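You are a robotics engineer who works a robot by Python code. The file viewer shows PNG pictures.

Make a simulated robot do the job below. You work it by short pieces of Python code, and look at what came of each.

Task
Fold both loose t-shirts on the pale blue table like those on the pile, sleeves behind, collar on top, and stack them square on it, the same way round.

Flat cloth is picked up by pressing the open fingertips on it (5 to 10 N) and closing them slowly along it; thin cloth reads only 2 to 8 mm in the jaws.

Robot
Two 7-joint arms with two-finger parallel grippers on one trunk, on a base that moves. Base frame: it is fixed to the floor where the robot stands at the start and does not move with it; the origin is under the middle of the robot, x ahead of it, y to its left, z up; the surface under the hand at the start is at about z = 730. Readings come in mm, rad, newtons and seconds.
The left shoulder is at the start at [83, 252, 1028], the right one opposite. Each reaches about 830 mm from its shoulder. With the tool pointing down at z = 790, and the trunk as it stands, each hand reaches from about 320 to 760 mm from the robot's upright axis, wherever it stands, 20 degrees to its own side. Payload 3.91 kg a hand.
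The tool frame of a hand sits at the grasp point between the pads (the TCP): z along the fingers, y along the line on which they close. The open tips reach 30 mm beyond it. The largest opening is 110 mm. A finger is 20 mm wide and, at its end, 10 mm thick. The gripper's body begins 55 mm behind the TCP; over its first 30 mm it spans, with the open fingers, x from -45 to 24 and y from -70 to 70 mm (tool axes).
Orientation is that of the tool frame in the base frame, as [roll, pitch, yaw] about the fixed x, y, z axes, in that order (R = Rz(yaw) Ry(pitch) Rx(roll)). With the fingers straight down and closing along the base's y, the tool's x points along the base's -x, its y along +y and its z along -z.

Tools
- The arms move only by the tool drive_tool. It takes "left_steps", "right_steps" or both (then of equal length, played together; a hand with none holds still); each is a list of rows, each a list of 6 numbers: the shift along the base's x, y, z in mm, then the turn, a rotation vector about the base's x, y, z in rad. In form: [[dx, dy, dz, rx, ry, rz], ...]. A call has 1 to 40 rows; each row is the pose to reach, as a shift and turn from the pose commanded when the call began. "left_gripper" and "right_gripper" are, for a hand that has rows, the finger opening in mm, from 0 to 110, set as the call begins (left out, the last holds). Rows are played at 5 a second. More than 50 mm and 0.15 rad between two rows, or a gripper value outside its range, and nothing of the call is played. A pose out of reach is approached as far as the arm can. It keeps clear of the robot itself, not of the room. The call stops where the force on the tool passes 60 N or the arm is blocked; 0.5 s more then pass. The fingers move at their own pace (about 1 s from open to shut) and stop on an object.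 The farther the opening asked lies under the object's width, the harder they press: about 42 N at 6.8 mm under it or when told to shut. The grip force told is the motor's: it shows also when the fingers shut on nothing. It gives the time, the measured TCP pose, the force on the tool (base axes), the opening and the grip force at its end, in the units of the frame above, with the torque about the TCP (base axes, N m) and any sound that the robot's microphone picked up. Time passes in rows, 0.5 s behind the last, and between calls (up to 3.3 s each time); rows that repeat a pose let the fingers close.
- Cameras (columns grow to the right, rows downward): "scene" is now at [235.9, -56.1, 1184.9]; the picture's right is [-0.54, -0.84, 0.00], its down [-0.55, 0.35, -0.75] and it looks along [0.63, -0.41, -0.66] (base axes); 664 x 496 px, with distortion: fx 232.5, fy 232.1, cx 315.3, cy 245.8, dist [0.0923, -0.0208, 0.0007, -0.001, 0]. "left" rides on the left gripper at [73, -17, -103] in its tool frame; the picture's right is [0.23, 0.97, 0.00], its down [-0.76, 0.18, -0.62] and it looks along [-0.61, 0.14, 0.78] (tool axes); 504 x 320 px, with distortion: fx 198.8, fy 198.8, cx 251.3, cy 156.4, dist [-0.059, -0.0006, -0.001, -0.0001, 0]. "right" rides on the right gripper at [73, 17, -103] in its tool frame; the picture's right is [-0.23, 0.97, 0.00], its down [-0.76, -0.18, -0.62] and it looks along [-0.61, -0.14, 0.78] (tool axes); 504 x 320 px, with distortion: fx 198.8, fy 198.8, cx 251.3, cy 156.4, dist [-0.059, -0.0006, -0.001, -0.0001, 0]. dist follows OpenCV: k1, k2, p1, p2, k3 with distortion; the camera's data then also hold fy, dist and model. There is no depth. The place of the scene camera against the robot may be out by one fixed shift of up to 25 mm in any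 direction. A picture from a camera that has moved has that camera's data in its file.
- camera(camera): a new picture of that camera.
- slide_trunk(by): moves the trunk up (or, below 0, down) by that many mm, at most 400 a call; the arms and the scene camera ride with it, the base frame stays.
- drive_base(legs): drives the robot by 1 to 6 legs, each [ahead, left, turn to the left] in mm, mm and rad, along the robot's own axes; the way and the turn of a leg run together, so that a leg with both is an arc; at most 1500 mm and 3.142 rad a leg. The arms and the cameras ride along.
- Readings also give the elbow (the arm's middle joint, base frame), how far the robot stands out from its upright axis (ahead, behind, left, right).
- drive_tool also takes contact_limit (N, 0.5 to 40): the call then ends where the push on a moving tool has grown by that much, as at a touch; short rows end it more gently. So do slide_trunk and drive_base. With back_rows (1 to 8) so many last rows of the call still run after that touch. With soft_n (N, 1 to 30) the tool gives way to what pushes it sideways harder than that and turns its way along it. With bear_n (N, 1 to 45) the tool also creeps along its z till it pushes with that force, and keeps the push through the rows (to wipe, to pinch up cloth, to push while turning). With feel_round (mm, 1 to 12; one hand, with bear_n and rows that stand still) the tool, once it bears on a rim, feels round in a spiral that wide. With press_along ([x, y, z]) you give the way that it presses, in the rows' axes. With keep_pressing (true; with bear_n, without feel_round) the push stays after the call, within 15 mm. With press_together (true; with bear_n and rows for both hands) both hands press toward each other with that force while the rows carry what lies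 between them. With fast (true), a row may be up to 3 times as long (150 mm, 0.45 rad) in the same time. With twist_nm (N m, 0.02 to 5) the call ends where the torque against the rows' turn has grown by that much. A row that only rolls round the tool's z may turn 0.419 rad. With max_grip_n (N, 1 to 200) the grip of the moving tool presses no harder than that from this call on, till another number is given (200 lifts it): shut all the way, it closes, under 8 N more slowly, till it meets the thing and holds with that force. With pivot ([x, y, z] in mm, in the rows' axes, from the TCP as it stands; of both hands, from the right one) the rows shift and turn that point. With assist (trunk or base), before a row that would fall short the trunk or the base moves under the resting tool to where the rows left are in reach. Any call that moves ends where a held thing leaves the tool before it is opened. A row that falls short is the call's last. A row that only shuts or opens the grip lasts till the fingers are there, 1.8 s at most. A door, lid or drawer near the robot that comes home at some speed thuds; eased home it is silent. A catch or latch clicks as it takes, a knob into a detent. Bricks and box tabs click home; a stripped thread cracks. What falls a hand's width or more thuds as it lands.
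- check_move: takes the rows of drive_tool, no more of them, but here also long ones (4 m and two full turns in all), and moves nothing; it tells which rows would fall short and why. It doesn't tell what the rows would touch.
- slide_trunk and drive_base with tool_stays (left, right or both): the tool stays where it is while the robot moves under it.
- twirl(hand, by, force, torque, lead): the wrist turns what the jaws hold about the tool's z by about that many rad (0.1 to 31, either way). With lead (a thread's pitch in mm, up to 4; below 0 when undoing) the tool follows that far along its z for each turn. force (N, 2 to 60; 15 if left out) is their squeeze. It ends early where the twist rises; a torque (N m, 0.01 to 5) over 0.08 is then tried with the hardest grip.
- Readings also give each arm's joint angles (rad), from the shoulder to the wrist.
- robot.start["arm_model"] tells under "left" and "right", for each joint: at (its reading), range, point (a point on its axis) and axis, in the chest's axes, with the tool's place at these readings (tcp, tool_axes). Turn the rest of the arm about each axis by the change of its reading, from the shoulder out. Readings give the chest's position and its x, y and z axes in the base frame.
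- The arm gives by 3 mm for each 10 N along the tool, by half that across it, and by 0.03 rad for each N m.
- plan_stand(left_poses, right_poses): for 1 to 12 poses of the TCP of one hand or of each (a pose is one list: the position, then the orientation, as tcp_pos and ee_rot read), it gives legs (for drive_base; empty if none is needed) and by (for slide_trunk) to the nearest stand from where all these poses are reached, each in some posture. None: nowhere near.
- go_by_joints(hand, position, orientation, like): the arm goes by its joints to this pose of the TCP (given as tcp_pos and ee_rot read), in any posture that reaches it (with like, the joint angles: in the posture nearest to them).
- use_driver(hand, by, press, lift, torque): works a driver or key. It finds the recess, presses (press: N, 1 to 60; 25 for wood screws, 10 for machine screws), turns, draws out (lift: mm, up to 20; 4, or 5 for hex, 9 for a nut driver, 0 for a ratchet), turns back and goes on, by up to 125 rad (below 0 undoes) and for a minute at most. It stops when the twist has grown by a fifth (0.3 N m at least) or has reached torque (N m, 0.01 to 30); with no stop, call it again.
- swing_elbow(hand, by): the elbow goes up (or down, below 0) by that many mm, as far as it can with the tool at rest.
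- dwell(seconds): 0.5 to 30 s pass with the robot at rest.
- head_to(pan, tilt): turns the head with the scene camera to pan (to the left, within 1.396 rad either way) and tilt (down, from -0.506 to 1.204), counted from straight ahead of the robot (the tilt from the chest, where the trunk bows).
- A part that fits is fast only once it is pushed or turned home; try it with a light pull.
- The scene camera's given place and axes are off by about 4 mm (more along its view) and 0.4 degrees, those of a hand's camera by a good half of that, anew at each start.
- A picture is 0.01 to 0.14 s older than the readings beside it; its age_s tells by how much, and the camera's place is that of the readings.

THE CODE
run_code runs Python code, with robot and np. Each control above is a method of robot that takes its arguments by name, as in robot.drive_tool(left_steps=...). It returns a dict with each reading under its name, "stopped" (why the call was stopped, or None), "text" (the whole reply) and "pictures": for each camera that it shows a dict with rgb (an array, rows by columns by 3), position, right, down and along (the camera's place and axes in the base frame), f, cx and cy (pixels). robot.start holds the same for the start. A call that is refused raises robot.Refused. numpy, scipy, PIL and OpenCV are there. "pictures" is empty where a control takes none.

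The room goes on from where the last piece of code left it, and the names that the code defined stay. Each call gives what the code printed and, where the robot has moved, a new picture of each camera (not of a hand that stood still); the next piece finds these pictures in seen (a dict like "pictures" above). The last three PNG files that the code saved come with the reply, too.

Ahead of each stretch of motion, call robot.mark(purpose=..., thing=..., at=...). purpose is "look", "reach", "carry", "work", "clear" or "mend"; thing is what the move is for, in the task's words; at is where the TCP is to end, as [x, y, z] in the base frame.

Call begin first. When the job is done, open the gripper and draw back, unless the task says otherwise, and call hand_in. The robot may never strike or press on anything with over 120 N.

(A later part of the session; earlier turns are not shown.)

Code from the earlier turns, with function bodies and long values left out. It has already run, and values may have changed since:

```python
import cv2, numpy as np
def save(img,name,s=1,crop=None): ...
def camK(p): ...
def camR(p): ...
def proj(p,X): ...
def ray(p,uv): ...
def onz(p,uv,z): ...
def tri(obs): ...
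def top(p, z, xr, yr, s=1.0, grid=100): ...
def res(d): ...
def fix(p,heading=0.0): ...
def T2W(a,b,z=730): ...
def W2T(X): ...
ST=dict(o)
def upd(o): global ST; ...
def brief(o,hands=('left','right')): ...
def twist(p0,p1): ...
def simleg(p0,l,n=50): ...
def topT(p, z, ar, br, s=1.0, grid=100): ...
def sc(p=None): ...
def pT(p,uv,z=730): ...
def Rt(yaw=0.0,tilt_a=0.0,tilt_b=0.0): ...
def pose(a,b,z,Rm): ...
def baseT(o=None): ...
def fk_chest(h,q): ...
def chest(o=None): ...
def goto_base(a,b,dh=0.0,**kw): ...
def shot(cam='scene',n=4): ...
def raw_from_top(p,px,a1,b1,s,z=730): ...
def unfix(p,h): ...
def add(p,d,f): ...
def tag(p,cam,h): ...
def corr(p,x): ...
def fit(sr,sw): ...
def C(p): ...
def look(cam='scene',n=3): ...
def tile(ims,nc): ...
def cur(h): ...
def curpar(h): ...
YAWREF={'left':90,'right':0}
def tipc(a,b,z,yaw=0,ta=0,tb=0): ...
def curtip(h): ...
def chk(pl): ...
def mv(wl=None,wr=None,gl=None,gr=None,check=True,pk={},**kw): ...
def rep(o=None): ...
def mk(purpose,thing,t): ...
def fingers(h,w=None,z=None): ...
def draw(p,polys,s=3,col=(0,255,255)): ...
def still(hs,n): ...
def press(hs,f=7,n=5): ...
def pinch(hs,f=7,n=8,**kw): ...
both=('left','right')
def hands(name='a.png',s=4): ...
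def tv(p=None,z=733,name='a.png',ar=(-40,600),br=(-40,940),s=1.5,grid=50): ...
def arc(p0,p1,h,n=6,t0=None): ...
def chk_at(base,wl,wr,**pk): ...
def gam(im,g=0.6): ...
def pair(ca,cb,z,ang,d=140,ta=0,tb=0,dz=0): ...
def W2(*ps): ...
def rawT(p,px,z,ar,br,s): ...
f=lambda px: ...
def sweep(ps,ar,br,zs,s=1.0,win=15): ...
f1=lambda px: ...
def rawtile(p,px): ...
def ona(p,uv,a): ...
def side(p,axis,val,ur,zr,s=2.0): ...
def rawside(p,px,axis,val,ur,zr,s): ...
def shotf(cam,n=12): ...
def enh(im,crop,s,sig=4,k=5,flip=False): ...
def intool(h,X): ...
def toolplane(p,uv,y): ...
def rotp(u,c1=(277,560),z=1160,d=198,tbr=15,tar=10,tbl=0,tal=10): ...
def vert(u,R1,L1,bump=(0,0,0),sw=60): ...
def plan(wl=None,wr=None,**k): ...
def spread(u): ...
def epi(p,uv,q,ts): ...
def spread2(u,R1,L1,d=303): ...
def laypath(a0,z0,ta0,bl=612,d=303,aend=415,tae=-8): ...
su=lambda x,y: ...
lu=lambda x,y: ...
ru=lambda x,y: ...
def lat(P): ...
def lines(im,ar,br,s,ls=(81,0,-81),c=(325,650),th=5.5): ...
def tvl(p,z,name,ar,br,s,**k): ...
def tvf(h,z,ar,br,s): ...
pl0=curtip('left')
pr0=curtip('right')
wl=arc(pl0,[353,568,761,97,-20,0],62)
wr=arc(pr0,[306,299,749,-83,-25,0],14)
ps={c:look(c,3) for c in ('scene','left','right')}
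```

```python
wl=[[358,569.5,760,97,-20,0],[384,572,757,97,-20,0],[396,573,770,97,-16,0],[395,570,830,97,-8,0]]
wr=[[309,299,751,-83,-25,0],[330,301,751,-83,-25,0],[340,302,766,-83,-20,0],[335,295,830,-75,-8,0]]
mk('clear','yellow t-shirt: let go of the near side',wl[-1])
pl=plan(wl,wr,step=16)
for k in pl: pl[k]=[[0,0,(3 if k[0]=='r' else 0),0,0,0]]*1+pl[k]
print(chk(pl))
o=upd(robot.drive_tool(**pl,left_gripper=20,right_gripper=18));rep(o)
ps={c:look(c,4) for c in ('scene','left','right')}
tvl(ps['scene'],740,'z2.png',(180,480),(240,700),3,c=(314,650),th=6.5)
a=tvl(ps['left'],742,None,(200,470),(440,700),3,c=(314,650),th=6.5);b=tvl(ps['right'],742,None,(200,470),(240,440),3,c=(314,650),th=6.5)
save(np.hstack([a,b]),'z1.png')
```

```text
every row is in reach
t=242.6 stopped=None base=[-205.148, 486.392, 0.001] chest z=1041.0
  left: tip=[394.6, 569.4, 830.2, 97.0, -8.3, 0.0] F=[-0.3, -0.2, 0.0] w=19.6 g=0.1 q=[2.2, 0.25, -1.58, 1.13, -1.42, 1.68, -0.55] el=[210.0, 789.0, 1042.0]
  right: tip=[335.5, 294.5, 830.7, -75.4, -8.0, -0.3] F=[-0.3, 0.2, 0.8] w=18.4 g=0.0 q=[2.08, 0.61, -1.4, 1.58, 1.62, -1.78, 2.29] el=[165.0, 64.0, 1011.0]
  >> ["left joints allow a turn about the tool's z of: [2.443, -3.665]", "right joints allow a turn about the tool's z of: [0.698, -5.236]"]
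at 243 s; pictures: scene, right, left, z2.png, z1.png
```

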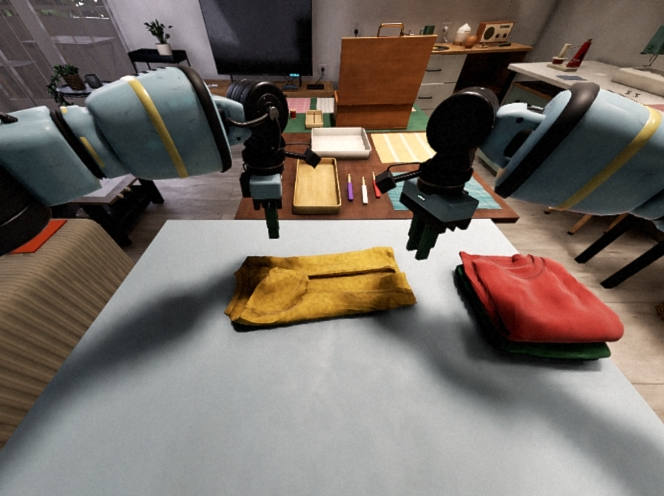

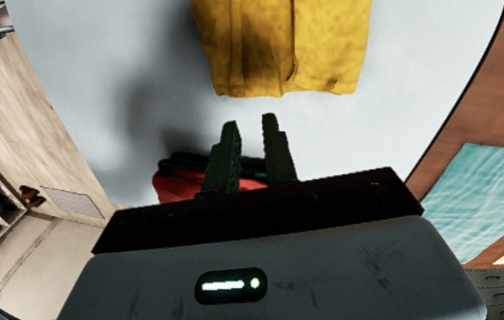

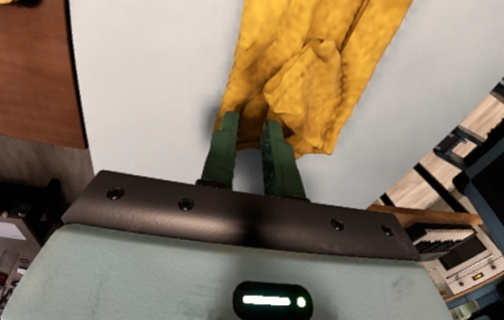

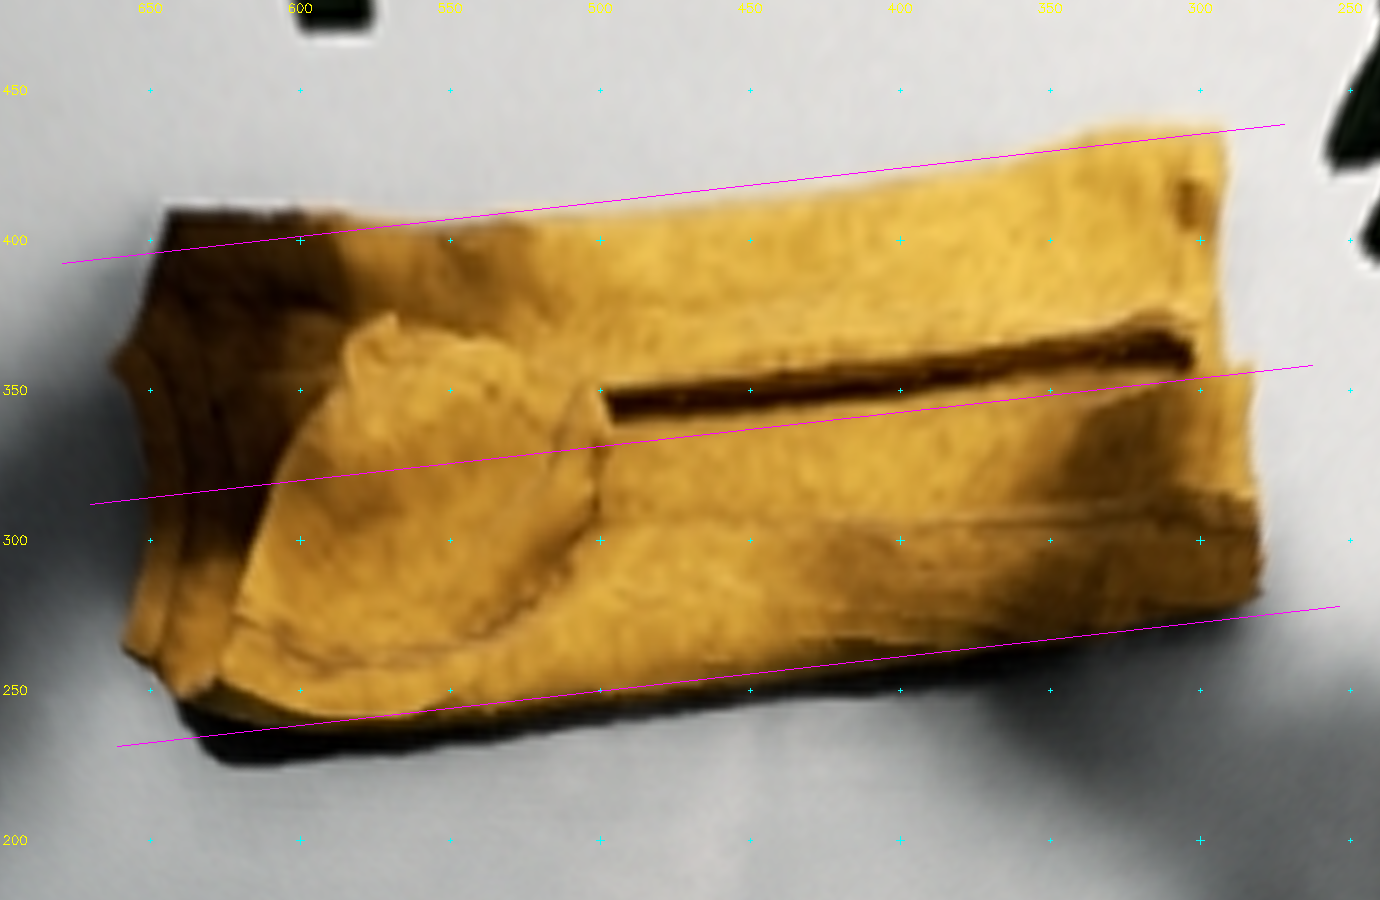

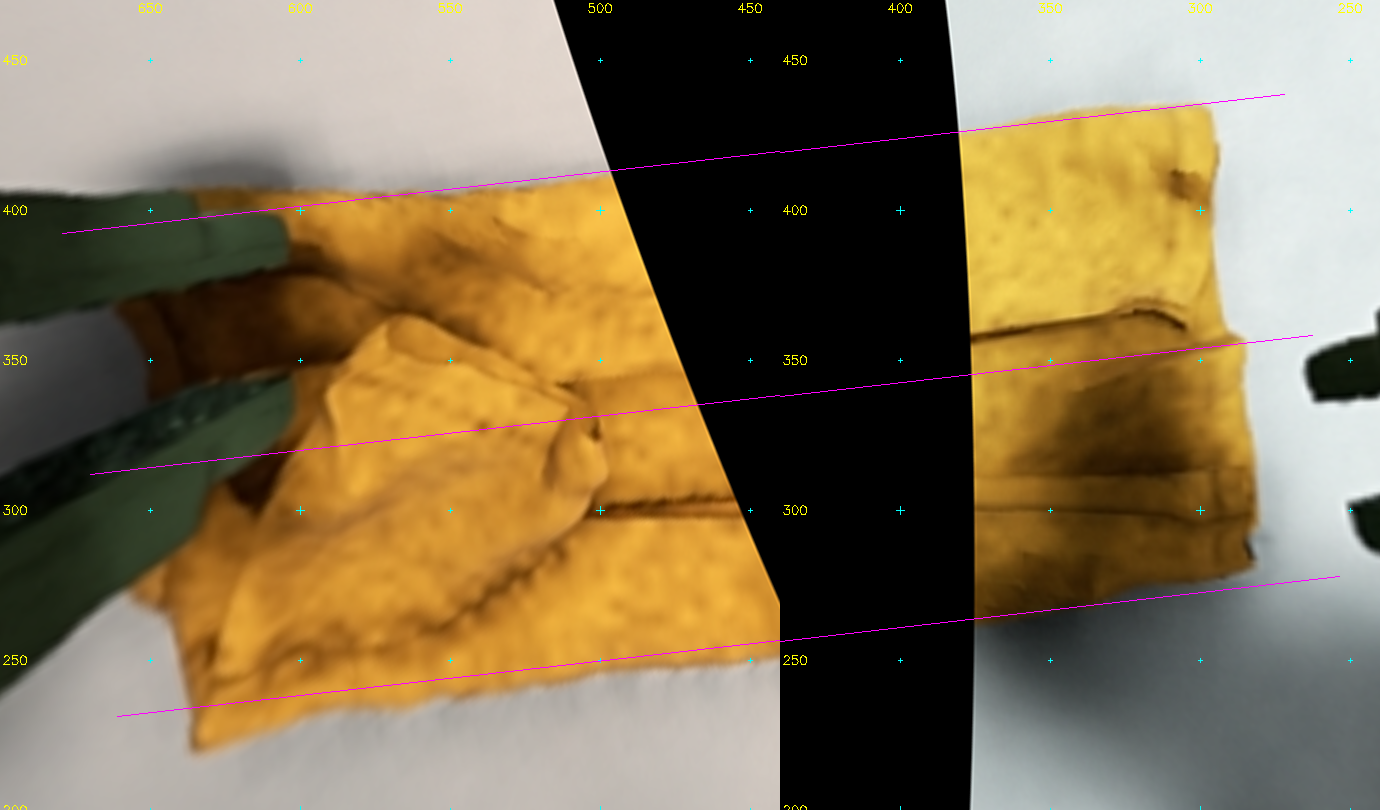

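```python
S=ps['scene'];Lp=ps['left'];Rp=ps['right']
s_=lambda x,y:rawT(S,(x,y),740,(180,480),(240,700),3)
l_=lambda x,y:rawT(Lp,(x,y),742,(200,470),(440,700),3)
r_=lambda x,y:rawT(Rp,(x-780,y),742,(200,470),(240,440),3)
for nm,ob in [('near shoulder',[(S,s_(180,698)),(Lp,l_(195,752))]),('near collar',[(S,s_(122,648)),(Lp,l_(132,597))]),('far collar',[(S,s_(110,362)),(Lp,l_(115,305))]),('cuff',[(S,s_(390,315)),(Lp,l_(405,317))]),
              ('hem far',[(S,s_(1222,128)),(Rp,r_(1210,108))]),('hem near',[(S,s_(1260,597)),(Rp,r_(1254,566))]),('hem mid',[(S,s_(1253,362)),(Rp,r_(1246,340))])]:
    X,err=tri(ob);print(nm,W2T(X).round(),np.round(err,1))
YAWREF.update(left=150,right=-20)
th=np.radians(6.3);U=np.array([np.cos(th),np.sin(th)]);V=np.array([-np.sin(th),np.cos(th)])
PL=np.array([420,310.]);PR=np.array([296,297.])
def hp(s,z,tb,ta=0): return [*(PL+s*V),z,186,ta,tb],[*(PR+s*V),z,6,ta,tb]
W=[hp(0,790,4),hp(0,738,4),hp(40,790,0),hp(120,850,-8),hp(220,840,-15),hp(300,768,-22),hp(335,768,-22)]
wl,wr=zip(*W)
for base in ((-205,486),(-205,450),(-205,420),(-225,440),(-205,390)):
    n,t=chk_at(base,list(wl),list(wr));print(base,n,[x[:170] for x in t.split('\n')])
```

```text
near shoulder [236. 629. 760.] [4. 4.]
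near collar [266. 661. 736.] [0.2 0.2]
far collar [365. 667. 733.] [1. 1.]
cuff [367. 565. 749.] [2.6 2.6]
hem far [433. 296. 744.] [1.3 1.3]
hem near [281. 281. 740.] [0.5 0.5]
hem mid [357. 285. 743.] [0.6 0.6]
(-205, 486) 29 ["left hand would fall short: row 7, 8, 9, 10, 11, 12, 13, 14, 15, 16, 17, 18, 19 (row 7: the arm would meet the robot's body; short by 24.0 mm and 0.14 rad; another postur", "right hand would fall short: row 27, 28, 29 (row 27: the arm would meet the robot's body; short by 21.0 mm and 0.017 rad; no clear posture reaches the last pose from here"]
(-205, 450) 29 ["left hand would fall short: row 8, 9, 10, 11, 12, 13, 14, 15, 16, 17, 18 (row 8: the arm would meet the robot's body; short by 20.0 mm and 0.14 rad; another posture of th", "right hand would fall short: row 26, 27, 28, 29 (row 26: the arm would meet the robot's body; short by 36.0 mm and 0.052 rad; no clear posture reaches the last pose from "]
(-205, 420) 29 ["left hand would fall short: row 9, 10, 11, 12, 13, 14, 15, 16, 17, 18 (row 9: the arm would meet the robot's body; short by 13.0 mm and 0.105 rad; another posture of the ", "right hand would fall short: row 25, 26, 27, 28, 29 (row 25: the arm would meet the robot's body; short by 31.0 mm and 0.035 rad; no clear posture reaches the last pose f"]
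(-225, 440) 29 ["left hand would fall short: row 7, 8, 9, 10, 11, 12, 13, 14, 15, 16, 17, 18, 19 (row 7: the arm would meet the robot's body; short by 9.0 mm and 0.07 rad; another posture", "right hand would fall short: row 25, 26, 27, 28, 29 (row 25: the arm would meet the robot's body; short by 18.0 mm and 0.017 rad; no clear posture reaches the last pose f"]
(-205, 390) 29 ["left hand would fall short: row 11, 12, 13, 14, 15, 16, 17 (row 11: the arm would meet the robot's body; short by 10.0 mm and 0.087 rad; another posture of the arm reache", "right hand would fall short: row 24, 25, 26, 27, 28, 29 (row 24: the arm would meet the robot's body; short by 22.0 mm and 0.017 rad; no clear posture reaches the last po"]
at 243 s; pictures: scene
```

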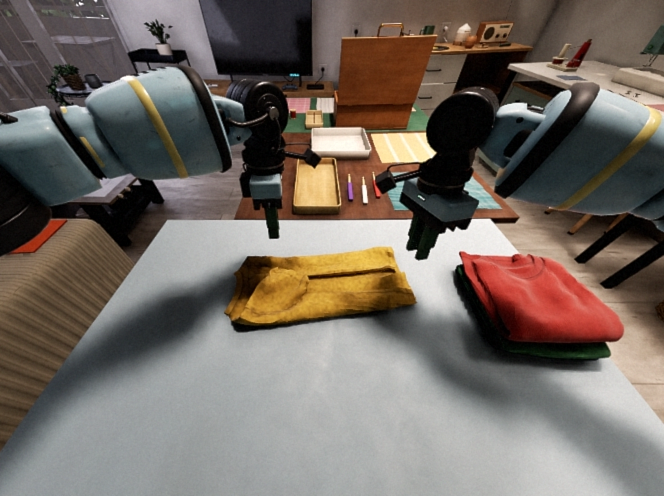

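```python
def short(t): return [x[:135] for x in t.split('\n')]
def chk_ride(base,wl,wr,**pk):
    """as chk_at, the hands having ridden along with the base"""
    return chk_at(base,wl,wr,**pk)
for d,ta in ((124,0),(130,0),(130,2)):
    c=np.array([358,303.5]);PL=c+U*d/2;PR=c-U*d/2
    def hp(s,z,tb): return [*(PL+s*V),z,186,-ta,tb],[*(PR+s*V),z,6,ta,tb]
    W=[hp(0,790,4),hp(0,738,4),hp(30,790,0),hp(85,850,-8)]
    wl,wr=zip(*W)
    for base in ((-215,370),(-215,340),(-235,360)):
        n,t=chk_at(base,list(wl),list(wr));print(d,ta,base,n,short(t))
    W=[hp(200,850,-8),hp(270,805,-18),hp(315,770,-22),hp(345,770,-22)]
    wl,wr=zip(*W)
    for base in ((-215,500),(-250,500),(-280,500)):
        n,t=chk_at(base,list(wl),list(wr));print('  lay',d,ta,base,n,short(t))
```

```text
124 0 (-215, 370) 22 ["left hand would fall short: row 12, 13, 14, 15, 16, 17 (row 12: the arm would meet the robot's body; short by 8.0 mm and 0.07 rad; anot"]
124 0 (-215, 340) 22 ['every row is in reach']
124 0 (-235, 360) 22 ["left hand would fall short: row 10, 11, 12, 13, 14, 15, 16, 17, 18 (row 10: the arm would meet the robot's body; short by 4.0 mm and 0.", 'right hand would fall short: row 19 (row 19: the arm would meet the other arm; short by 6.0 mm and 0.0 rad; another posture of the arm ']
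  lay 124 0 (-215, 500) 21 ["right hand would fall short: row 19, 20, 21 (row 19: the arm would meet the robot's body; short by 19.0 mm and 0.035 rad; no clear post"]
  lay 124 0 (-250, 500) 21 ['right hand would fall short: row 16, 20, 21 (row 16: the arm would meet the other arm; short by 5.0 mm and 0.0 rad; no clear posture re']
  lay 124 0 (-280, 500) 21 ['right hand would fall short: row 15, 16, 17, 18, 19, 20, 21 (row 15: the arm would meet the other arm; short by 15.0 mm and 0.017 rad; ']
130 0 (-215, 370) 22 ["left hand would fall short: row 11, 12, 13, 14, 15, 16, 17, 18 (row 11: the arm would meet the robot's body; short by 3.0 mm and 0.035 "]
130 0 (-215, 340) 22 ['every row is in reach']
130 0 (-235, 360) 22 ["left hand would fall short: row 10, 11, 12, 13, 14, 15, 16, 17, 18 (row 10: the arm would meet the robot's body; short by 7.0 mm and 0."]
  lay 130 0 (-215, 500) 21 ["right hand would fall short: row 19, 20, 21 (row 19: the arm would meet the robot's body; short by 11.0 mm and 0.017 rad; no clear post"]
  lay 130 0 (-250, 500) 21 ['right hand would fall short: row 17, 19, 20, 21 (row 17: the arm would meet the other arm; short by 17.0 mm and 0.035 rad; no clear pos']
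  lay 130 0 (-280, 500) 21 ['right hand would fall short: row 15, 16, 17, 18, 19, 20, 21 (row 15: the arm would meet the other arm; short by 14.0 mm and 0.017 rad; ']
130 2 (-215, 370) 22 ["left hand would fall short: row 11, 12, 13, 14, 15, 16, 17, 18 (row 11: the arm would meet the robot's body; short by 11.0 mm and 0.105"]
130 2 (-215, 340) 22 ['every row is in reach']
130 2 (-235, 360) 22 ["left hand would fall short: row 9, 10, 11, 12, 13, 14, 15, 16, 17, 18 (row 9: the arm would meet the robot's body; short by 4.0 mm and "]
  lay 130 2 (-215, 500) 21 ["right hand would fall short: row 19, 20, 21 (row 19: the arm would meet the robot's body; short by 11.0 mm and 0.017 rad; no clear post"]
  lay 130 2 (-250, 500) 21 ["right hand would fall short: row 19, 20, 21 (row 19: the arm would meet the robot's body; short by 22.0 mm and 0.035 rad; no clear post"]
  lay 130 2 (-280, 500) 21 ["left hand would fall short: row 12, 13 (row 12: the arm would meet the robot's body; short by 3.0 mm and 0.087 rad; another posture of ", 'right hand would fall short: row 15, 16, 17, 18, 19, 20, 21 (row 15: the arm would meet the other arm; short by 16.0 mm and 0.017 rad; ']
at 243 s; pictures: scene
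```

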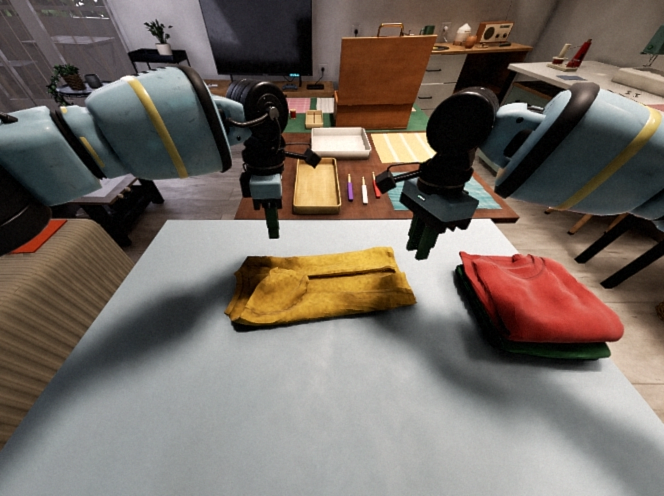

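```python
d=130;c=np.array([357,303.5]);PL=c+U*d/2;PR=c-U*d/2
def hp(s,z,tb,ta=0): return [*(PL+s*V),z,186,-ta,tb],[*(PR+s*V),z,6,ta,tb]
for tb in (-22,-15):
    W=[hp(200,850,-8),hp(255,805,tb+4),hp(288,770,tb),hp(320,770,tb)]
    wl,wr=zip(*W)
    for base in ((-215,505),(-230,505)):
        n,t=chk_at(base,list(wl),list(wr));print('  lay',tb,base,n,short(t))
print([ (k,ST[k]) for k in ST if 'stand' in k or 'out' in k])
```

```text
lay -22 (-215, 505) 21 ["right hand would fall short: row 20, 21 (row 20: the arm would meet the robot's body; short by 12.0 mm and 0.017 rad; no clear posture "]
  lay -22 (-230, 505) 21 ["right hand would fall short: row 20, 21 (row 20: the arm would meet the robot's body; short by 12.0 mm and 0.017 rad; no clear posture "]
  lay -15 (-215, 505) 21 ["right hand would fall short: row 21 (row 21: the arm would meet the robot's body; short by 9.0 mm and 0.0 rad; the last pose is in reac"]
  lay -15 (-230, 505) 21 ["right hand would fall short: row 21 (row 21: the arm would meet the robot's body; short by 12.0 mm and 0.0 rad; no clear posture reache"]
[("left joints allow a turn about the tool's z of", [2.443, -3.665]), ("right joints allow a turn about the tool's z of", [0.698, -5.236]), ('stands out', [690.0, 320.0, 370.0, 490.0])]
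at 243 s; pictures: scene
```

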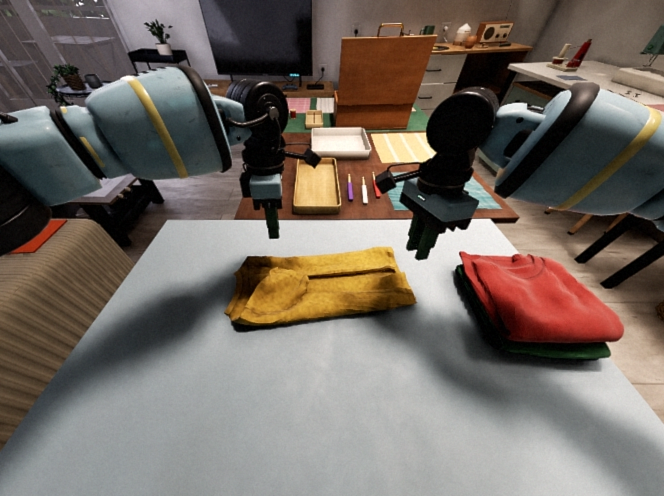

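```python
d=128;c=np.array([357,301.5]);PL=c+U*d/2;PR=c-U*d/2;PL[1]+=1;PR[1]+=0
mk('reach','yellow t-shirt: hem corners',hp(0,740,4)[0])
o=goto_base(-215,338,tool_stays='right');rep(o)
YAWREF.update(left=140,right=-30)
wl=[[425,350,815,160,-3,3],hp(0,775,4)[0],hp(0,760,4)[0]]
wr=[[300,295,815,-18,-2,3],hp(0,775,4)[1],hp(0,760,4)[1]]
o=mv(wl,wr,gl=38,gr=38)
YAWREF.update(left=186,right=6)
ps={c_:look(c_,3) for c_ in ('scene','left','right')}
save(np.hstack([tvf('left',742,(340,470),(240,370),5.5),tvf('right',740,(250,380),(230,360),5.5)]),'z1.png')
```

```text
t=248.6 stopped=None base=[-216.336, 338.367, -0.007] chest z=1041.1
  left: tip=[384.1, 420.0, 829.6, 96.7, -8.5, -0.3] F=[1.3, -1.1, -0.8] w=19.6 g=0.1 q=[2.2, 0.25, -1.58, 1.13, -1.42, 1.68, -0.56] el=[200.0, 641.0, 1041.0]
  right: tip=[335.3, 294.0, 829.8, -75.5, -8.0, 0.3] F=[-2.1, 1.3, 1.6] w=18.4 g=0.2 q=[2.11, 0.22, -1.43, 1.32, 1.61, -1.74, 2.42] el=[197.0, 37.0, 1016.0]
t=252.0 stopped=None base=[-216.377, 338.458, -0.007] chest z=1041.2
  left: tip=[420.8, 310.0, 759.4, 186.0, -0.0, 4.0] F=[-0.1, -0.1, 0.0] w=37.6 g=0.0 q=[2.12, -0.18, -1.7, 0.63, -1.55, 1.51, 0.93] el=[191.0, 498.0, 1010.0]
  right: tip=[293.6, 294.7, 759.8, 6.2, -0.0, 4.0] F=[0.0, -0.2, 0.7] w=37.6 g=0.1 q=[1.98, 0.37, -1.48, 1.68, 1.42, -1.54, 1.19] el=[182.0, -8.0, 973.0]
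  >> ["left joints allow a turn about the tool's z of: [3.84, -2.094]", "right joints allow a turn about the tool's z of: [1.745, -4.189]"]
at 252 s; pictures: scene, right, left, z1.png
```

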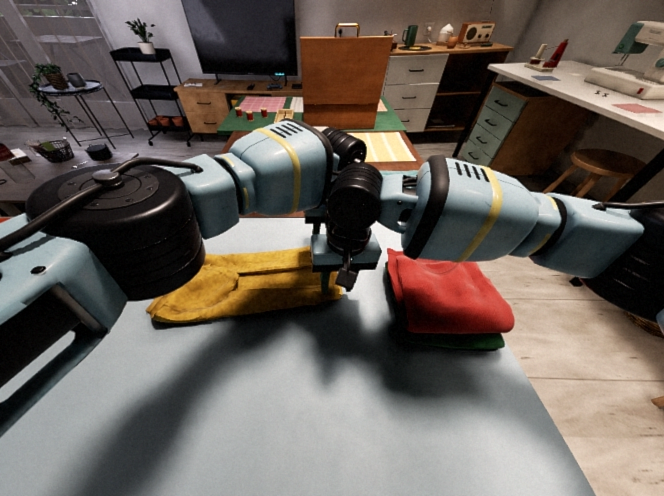

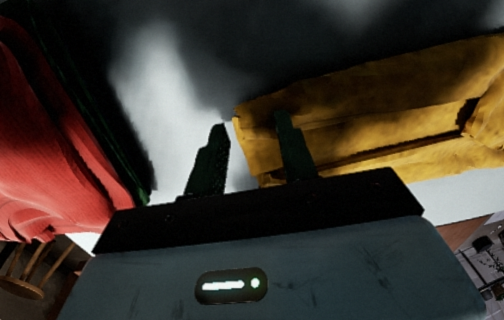

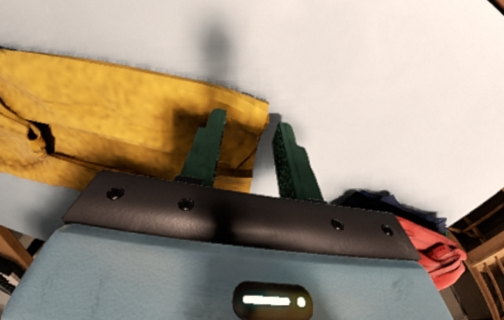

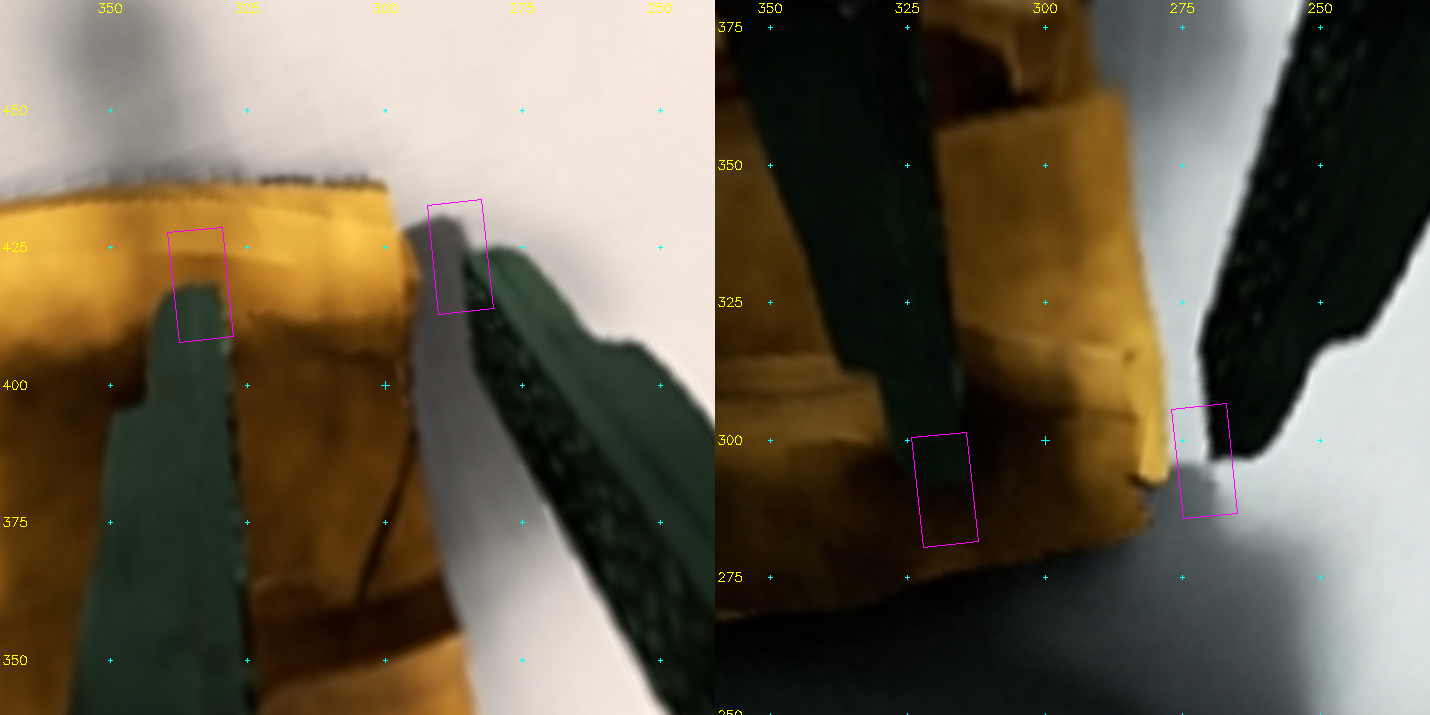

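```python
o=mv([[421,308,739,186,0,4]],[[293.5,292,740,6,0,4]],pk=dict(step=8))
o=press(both,7,5)
o=pinch(both,7,7,max_grip_n=30)
La,Ra=hands('z1.png')
S=look('scene',3);tvl(S,740,'z2.png',(180,480),(240,700),3,c=(314,650),th=6.5);
```

```text
t=253.0 stopped=None base=[-216.377, 338.458, -0.007] chest z=1041.2
  left: tip=[420.8, 307.9, 739.7, 185.9, -0.0, 4.1] F=[-0.3, -0.3, -0.2] w=37.6 g=0.0 q=[2.08, -0.2, -1.71, 0.59, -1.56, 1.49, 0.91] el=[187.0, 490.0, 999.0]
  right: tip=[293.4, 291.7, 739.8, 5.6, -0.1, 4.0] F=[-0.2, -0.2, 0.6] w=37.6 g=0.1 q=[1.95, 0.37, -1.5, 1.67, 1.39, -1.51, 1.19] el=[180.0, -10.0, 962.0]
  >> ["left joints allow a turn about the tool's z of: [3.84, -2.094]", "right joints allow a turn about the tool's z of: [1.92, -4.189]"]
t=254.2 stopped=None base=[-216.377, 338.458, -0.007] chest z=1041.4
  left: tip=[420.8, 307.7, 733.4, 185.9, 0.1, 4.1] F=[-0.8, -0.5, 8.1] w=37.6 g=0.4 q=[2.07, -0.21, -1.71, 0.57, -1.57, 1.48, 0.9] el=[187.0, 487.0, 995.0]
  right: tip=[293.6, 292.4, 735.6, 5.6, 0.1, 4.4] F=[-1.0, 0.4, 6.3] w=37.4 g=0.1 q=[1.94, 0.37, -1.5, 1.67, 1.38, -1.5, 1.18] el=[178.0, -10.0, 959.0]
  >> ['left_mean force: [-0.66, -0.29, 3.32]', 'right_mean force: [-0.52, -0.12, 2.98]', "left joints allow a turn about the tool's z of: [3.84, -2.094]", "right joints allow a turn about the tool's z of: [2.094, -4.189]"]
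t=257.0 stopped=None base=[-216.377, 338.458, -0.007] chest z=1041.3
  left: tip=[420.3, 308.2, 734.3, 186.0, 0.1, 4.4] F=[-0.3, -0.5, 8.3] w=4.0 g=26.9 q=[2.07, -0.21, -1.71, 0.57, -1.57, 1.48, 0.9] el=[187.0, 487.0, 996.0]
  right: tip=[293.0, 293.5, 736.5, 5.9, 0.1, 4.1] F=[-0.7, -0.2, 7.4] w=4.6 g=26.6 q=[1.94, 0.37, -1.5, 1.67, 1.38, -1.51, 1.18] el=[179.0, -9.0, 960.0]
  >> ['left_mean force: [-0.11, 0.16, 7.07]', 'right_mean force: [0.28, -0.77, 7.21]', "left joints allow a turn about the tool's z of: [3.84, -2.094]", "right joints allow a turn about the tool's z of: [1.92, -4.189]"]
at 257 s; pictures: scene, right, left, z1.png, z2.png
```

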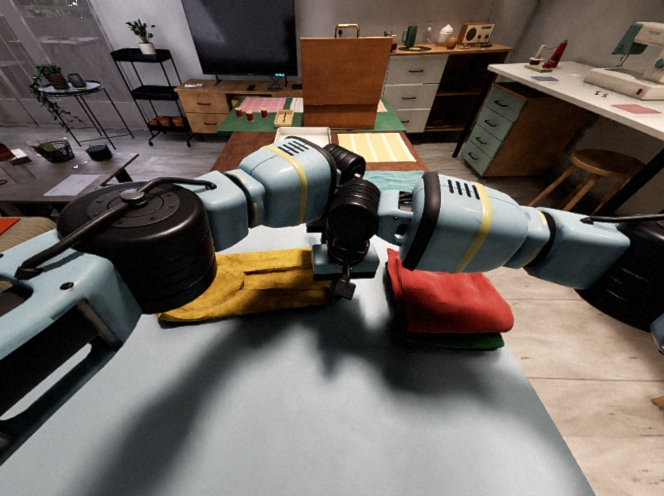

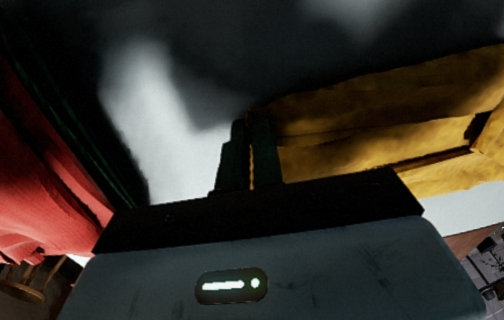

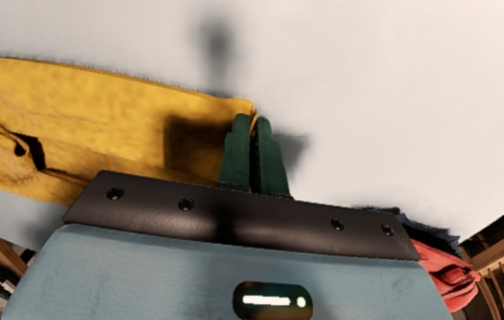

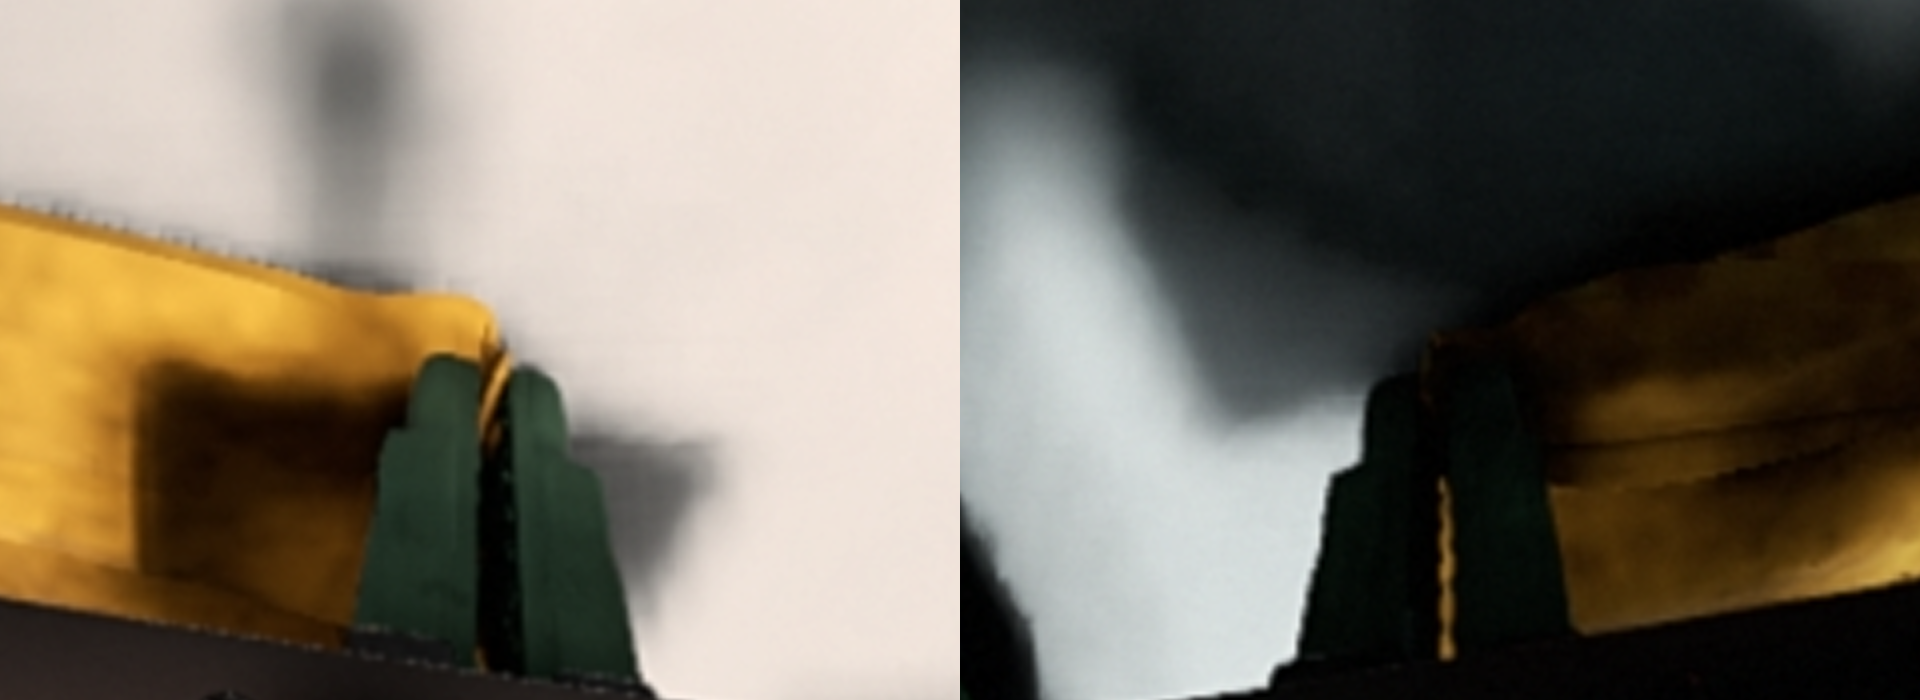

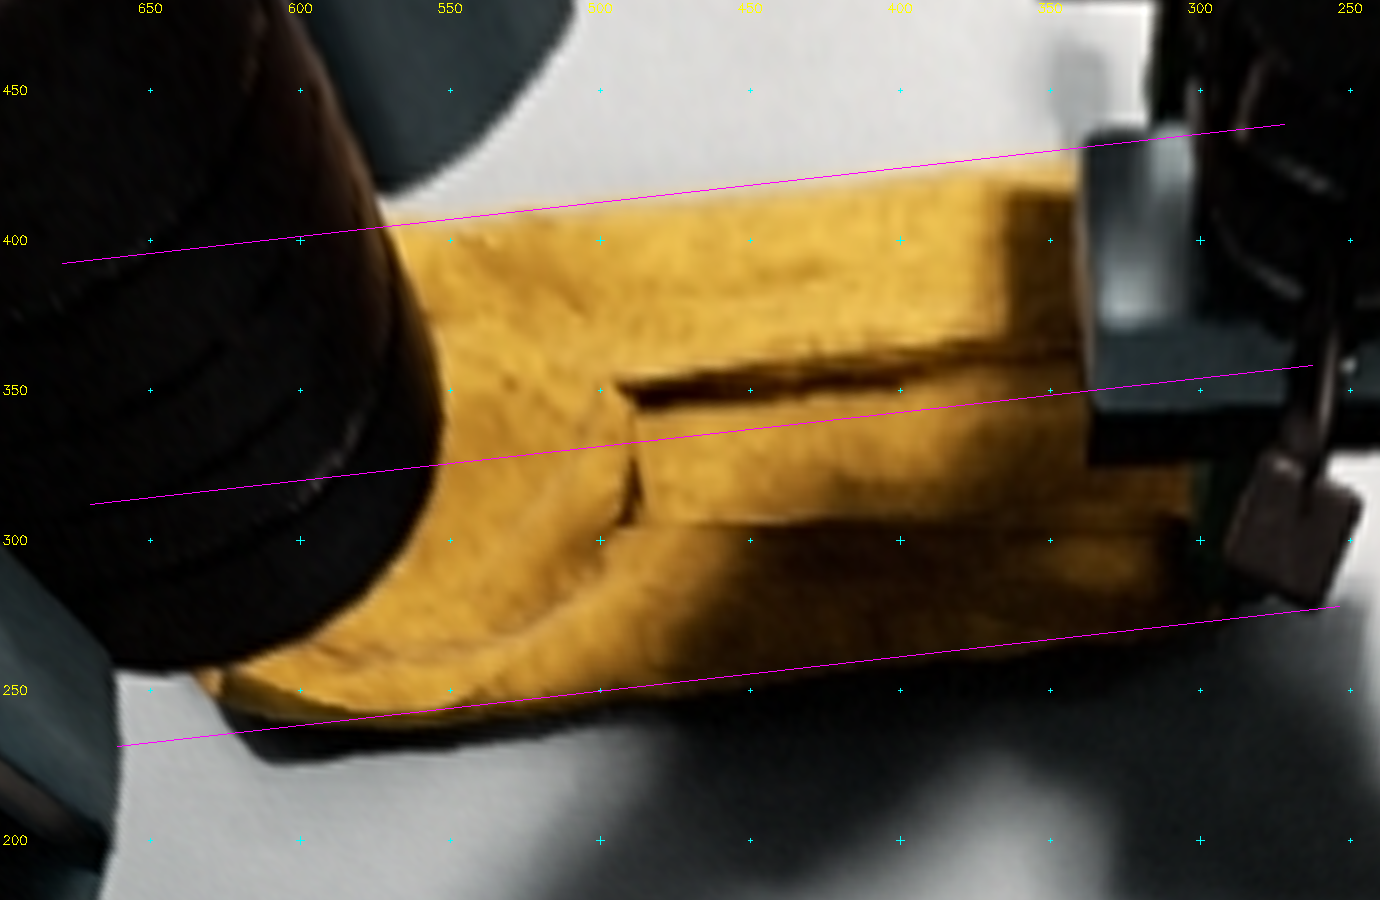

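```python
PL=curtip('left')[:2].copy();PR=curtip('right')[:2].copy()
def hp(s,z,tb,ta=0,l=0): return [*(PL+s*V+l*U),z,186,-ta,tb],[*(PR+s*V+l*U),z,6,ta,tb]
mk('work','yellow t-shirt: fold the hem up to the shoulders',hp(303,761,-18)[0])
wl,wr=zip(*[hp(8,765,2),hp(35,812,-3),hp(75,845,-8)])
o=mv(wl,wr,pk=dict(nmin=7))
if o:
    B=baseT()[:2]+164*V
    o=goto_base(*B);rep(o)
    ps={c_:look(c_,2) for c_ in ('scene','left','right')}
    print([(curtip(h)[:2]-P)@V for h,P in (('left',PL),('right',PR))],[(curtip(h)[:2]-P)@U for h,P in (('left',PL),('right',PR))])
    wl,wr=zip(*[hp(272,818,-13,l=1),hp(295,785,-17,l=2),hp(303,761,-18,l=2)])
    print(chk(plan(wl,wr)))
```

```text
t=258.9 stopped=None base=[-216.377, 338.458, -0.007] chest z=1041.3
  left: tip=[412.2, 382.8, 841.1, 185.9, -0.2, -8.3] F=[-0.7, 0.2, -0.5] w=4.0 g=26.8 q=[2.21, 0.24, -1.56, 1.14, -1.45, 1.5, 1.01] el=[200.0, 638.0, 1045.0]
  right: tip=[284.9, 366.9, 841.5, 5.9, -0.2, -8.4] F=[0.1, 0.3, 0.3] w=4.4 g=25.3 q=[2.2, 0.03, -1.53, 1.42, 1.58, -1.76, 1.28] el=[200.0, 103.0, 1044.0]
  >> ["left joints allow a turn about the tool's z of: [4.014, -1.92]", "right joints allow a turn about the tool's z of: [1.745, -4.189]"]
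t=261.3 stopped=None base=[-231.949, 500.22, 0.005] chest z=1041.5
  left: tip=[393.2, 551.9, 841.3, 186.5, -0.0, -8.2] F=[-0.4, 0.1, -0.3] w=4.0 g=27.0 q=[2.21, 0.24, -1.56, 1.14, -1.45, 1.5, 1.01] el=[178.0, 804.0, 1046.0]
  right: tip=[266.1, 534.6, 841.7, 6.6, -0.1, -8.3] F=[0.2, -0.4, -0.3] w=4.4 g=25.8 q=[2.2, 0.03, -1.53, 1.42, 1.58, -1.76, 1.28] el=[184.0, 269.0, 1044.0]
[np.float64(245.2076365303511), np.float64(242.6079088460713)] [np.float64(-0.26662009430969635), np.float64(-0.23796824345195167)]
right hand would fall short: row 3 (row 3: the arm would meet the robot's body; short by 12.0 mm and 0.017 rad; another posture of the arm reaches the last pose; with assist the robot looks for a place from which the rows are in reach)
at 261 s; pictures: scene, right, left
```

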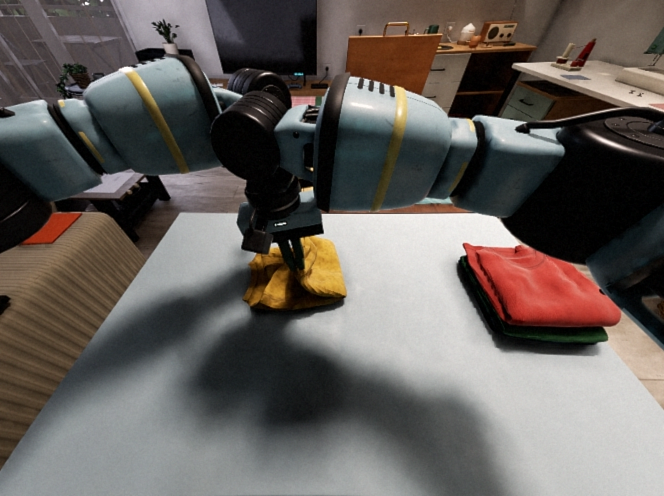

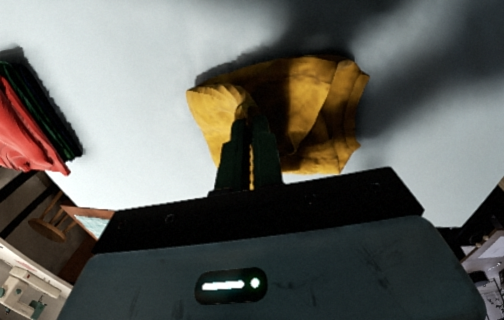

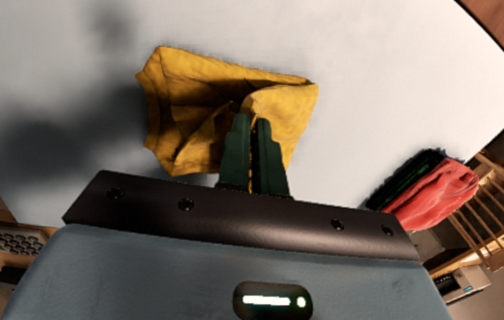

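```python
for tb,ta in ((-12,0),(-8,0),(-5,0),(-12,4),(-8,-3)):
    wl,wr=zip(*[hp(272,818,tb,l=1,ta=ta),hp(295,785,tb,l=2,ta=ta),hp(303,761,tb,l=2,ta=ta),hp(322,761,tb,l=2,ta=ta)])
    pl=plan(wl,wr,step=12);print(tb,ta,len(pl['left_steps']),short(chk(pl)))
a=tv(ps['left'],738,None,(210,450),(420,690),3);b=tv(ps['right'],738,None,(210,450),(420,690),3)
save(np.hstack([a,gam(b,0.6)]),'z1.png')
```

```text
-12 0 11 ['every row is in reach']
-8 0 11 ['every row is in reach']
-5 0 11 ['every row is in reach']
-12 4 11 ['every row is in reach']
-8 -3 11 ['right hand would fall short: row 5, 6, 7, 8, 9, 10, 11 (row 5: the arm would meet the other arm; short by 9.0 mm and 0.0 rad; another p']
at 261 s; pictures: scene, z1.png
```

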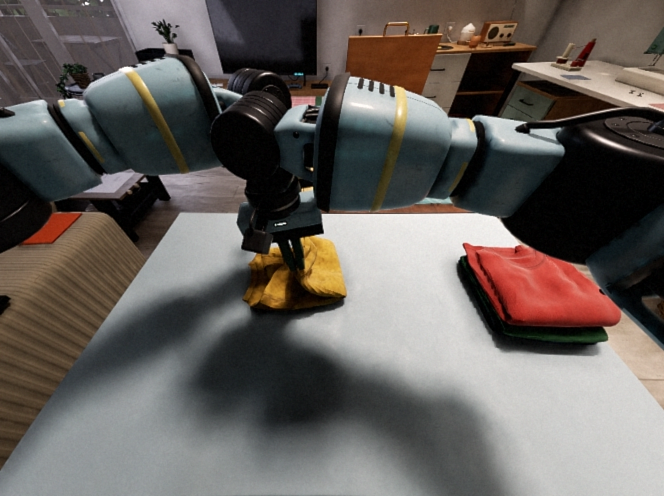

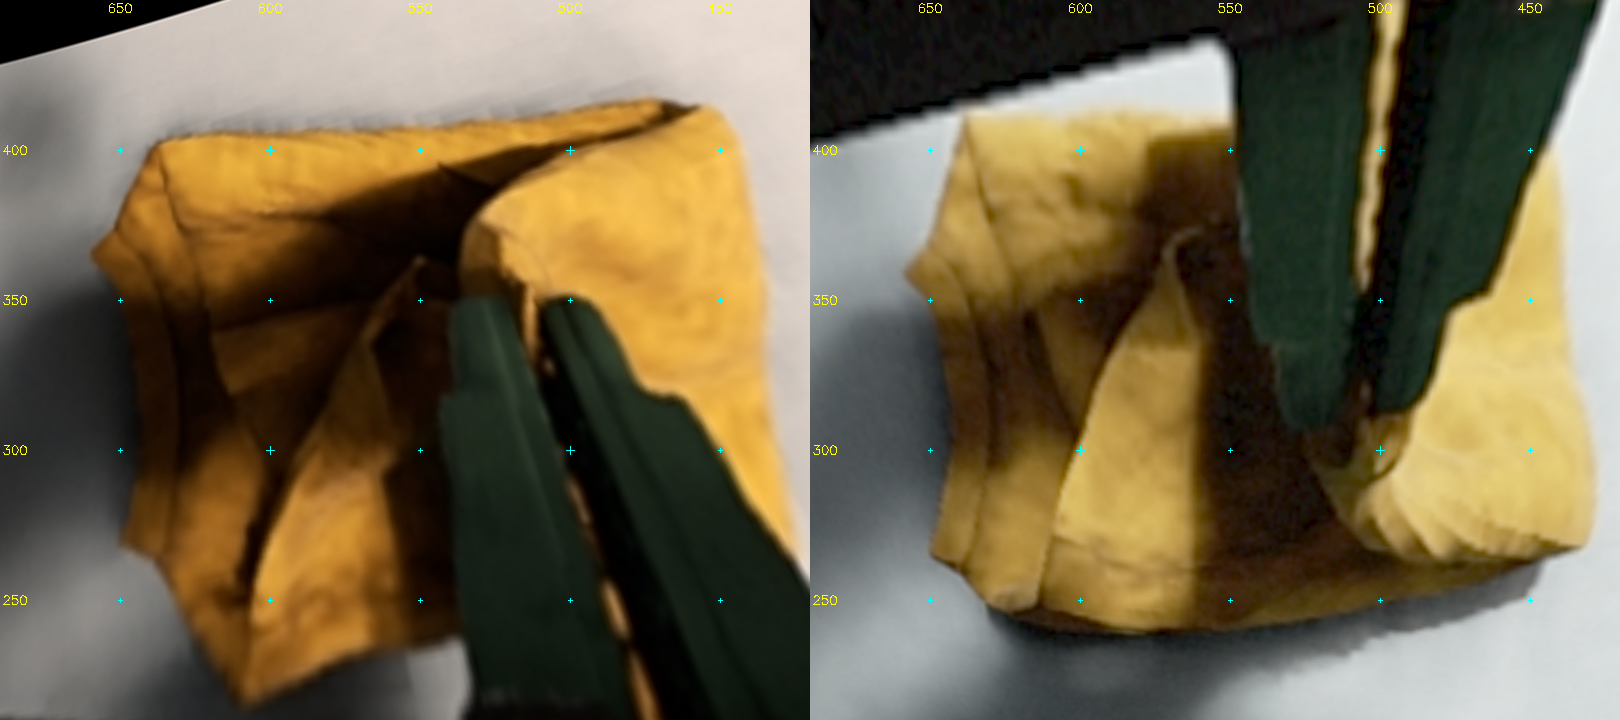

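```python
wl,wr=zip(*[hp(272,818,-11,l=1),hp(295,785,-12,l=1),hp(303,762,-12,l=1)])
o=mv(wl,wr,pk=dict(nmin=7))
ps={c_:look(c_,2) for c_ in ('scene','left','right')}
a=tv(ps['left'],750,None,(210,450),(420,690),3);b=tv(ps['right'],750,None,(210,450),(420,690),3)
save(np.hstack([a,gam(b,0.6)]),'z1.png')
save(gam(ps['scene']['rgb'],0.7),'z2.png',8,(225,220,365,325))
```

```text
t=263.0 stopped=None base=[-231.979, 500.535, 0.005] chest z=1041.5
  left: tip=[388.7, 610.2, 762.2, 186.2, -0.0, -12.1] F=[-0.3, 0.4, -0.2] w=4.0 g=27.0 q=[2.07, 0.43, -1.57, 1.27, -1.5, 1.35, 0.93] el=[162.0, 864.0, 999.0]
  right: tip=[260.2, 595.4, 762.0, 6.0, 0.0, -11.8] F=[0.4, -0.8, 0.1] w=4.4 g=25.5 q=[2.08, -0.21, -1.63, 1.15, 1.47, -1.7, 1.26] el=[168.0, 347.0, 1001.0]
  >> ["left joints allow a turn about the tool's z of: [3.84, -2.094]", "right joints allow a turn about the tool's z of: [1.745, -4.189]"]
at 263 s; pictures: scene, right, left, z1.png, z2.png
```

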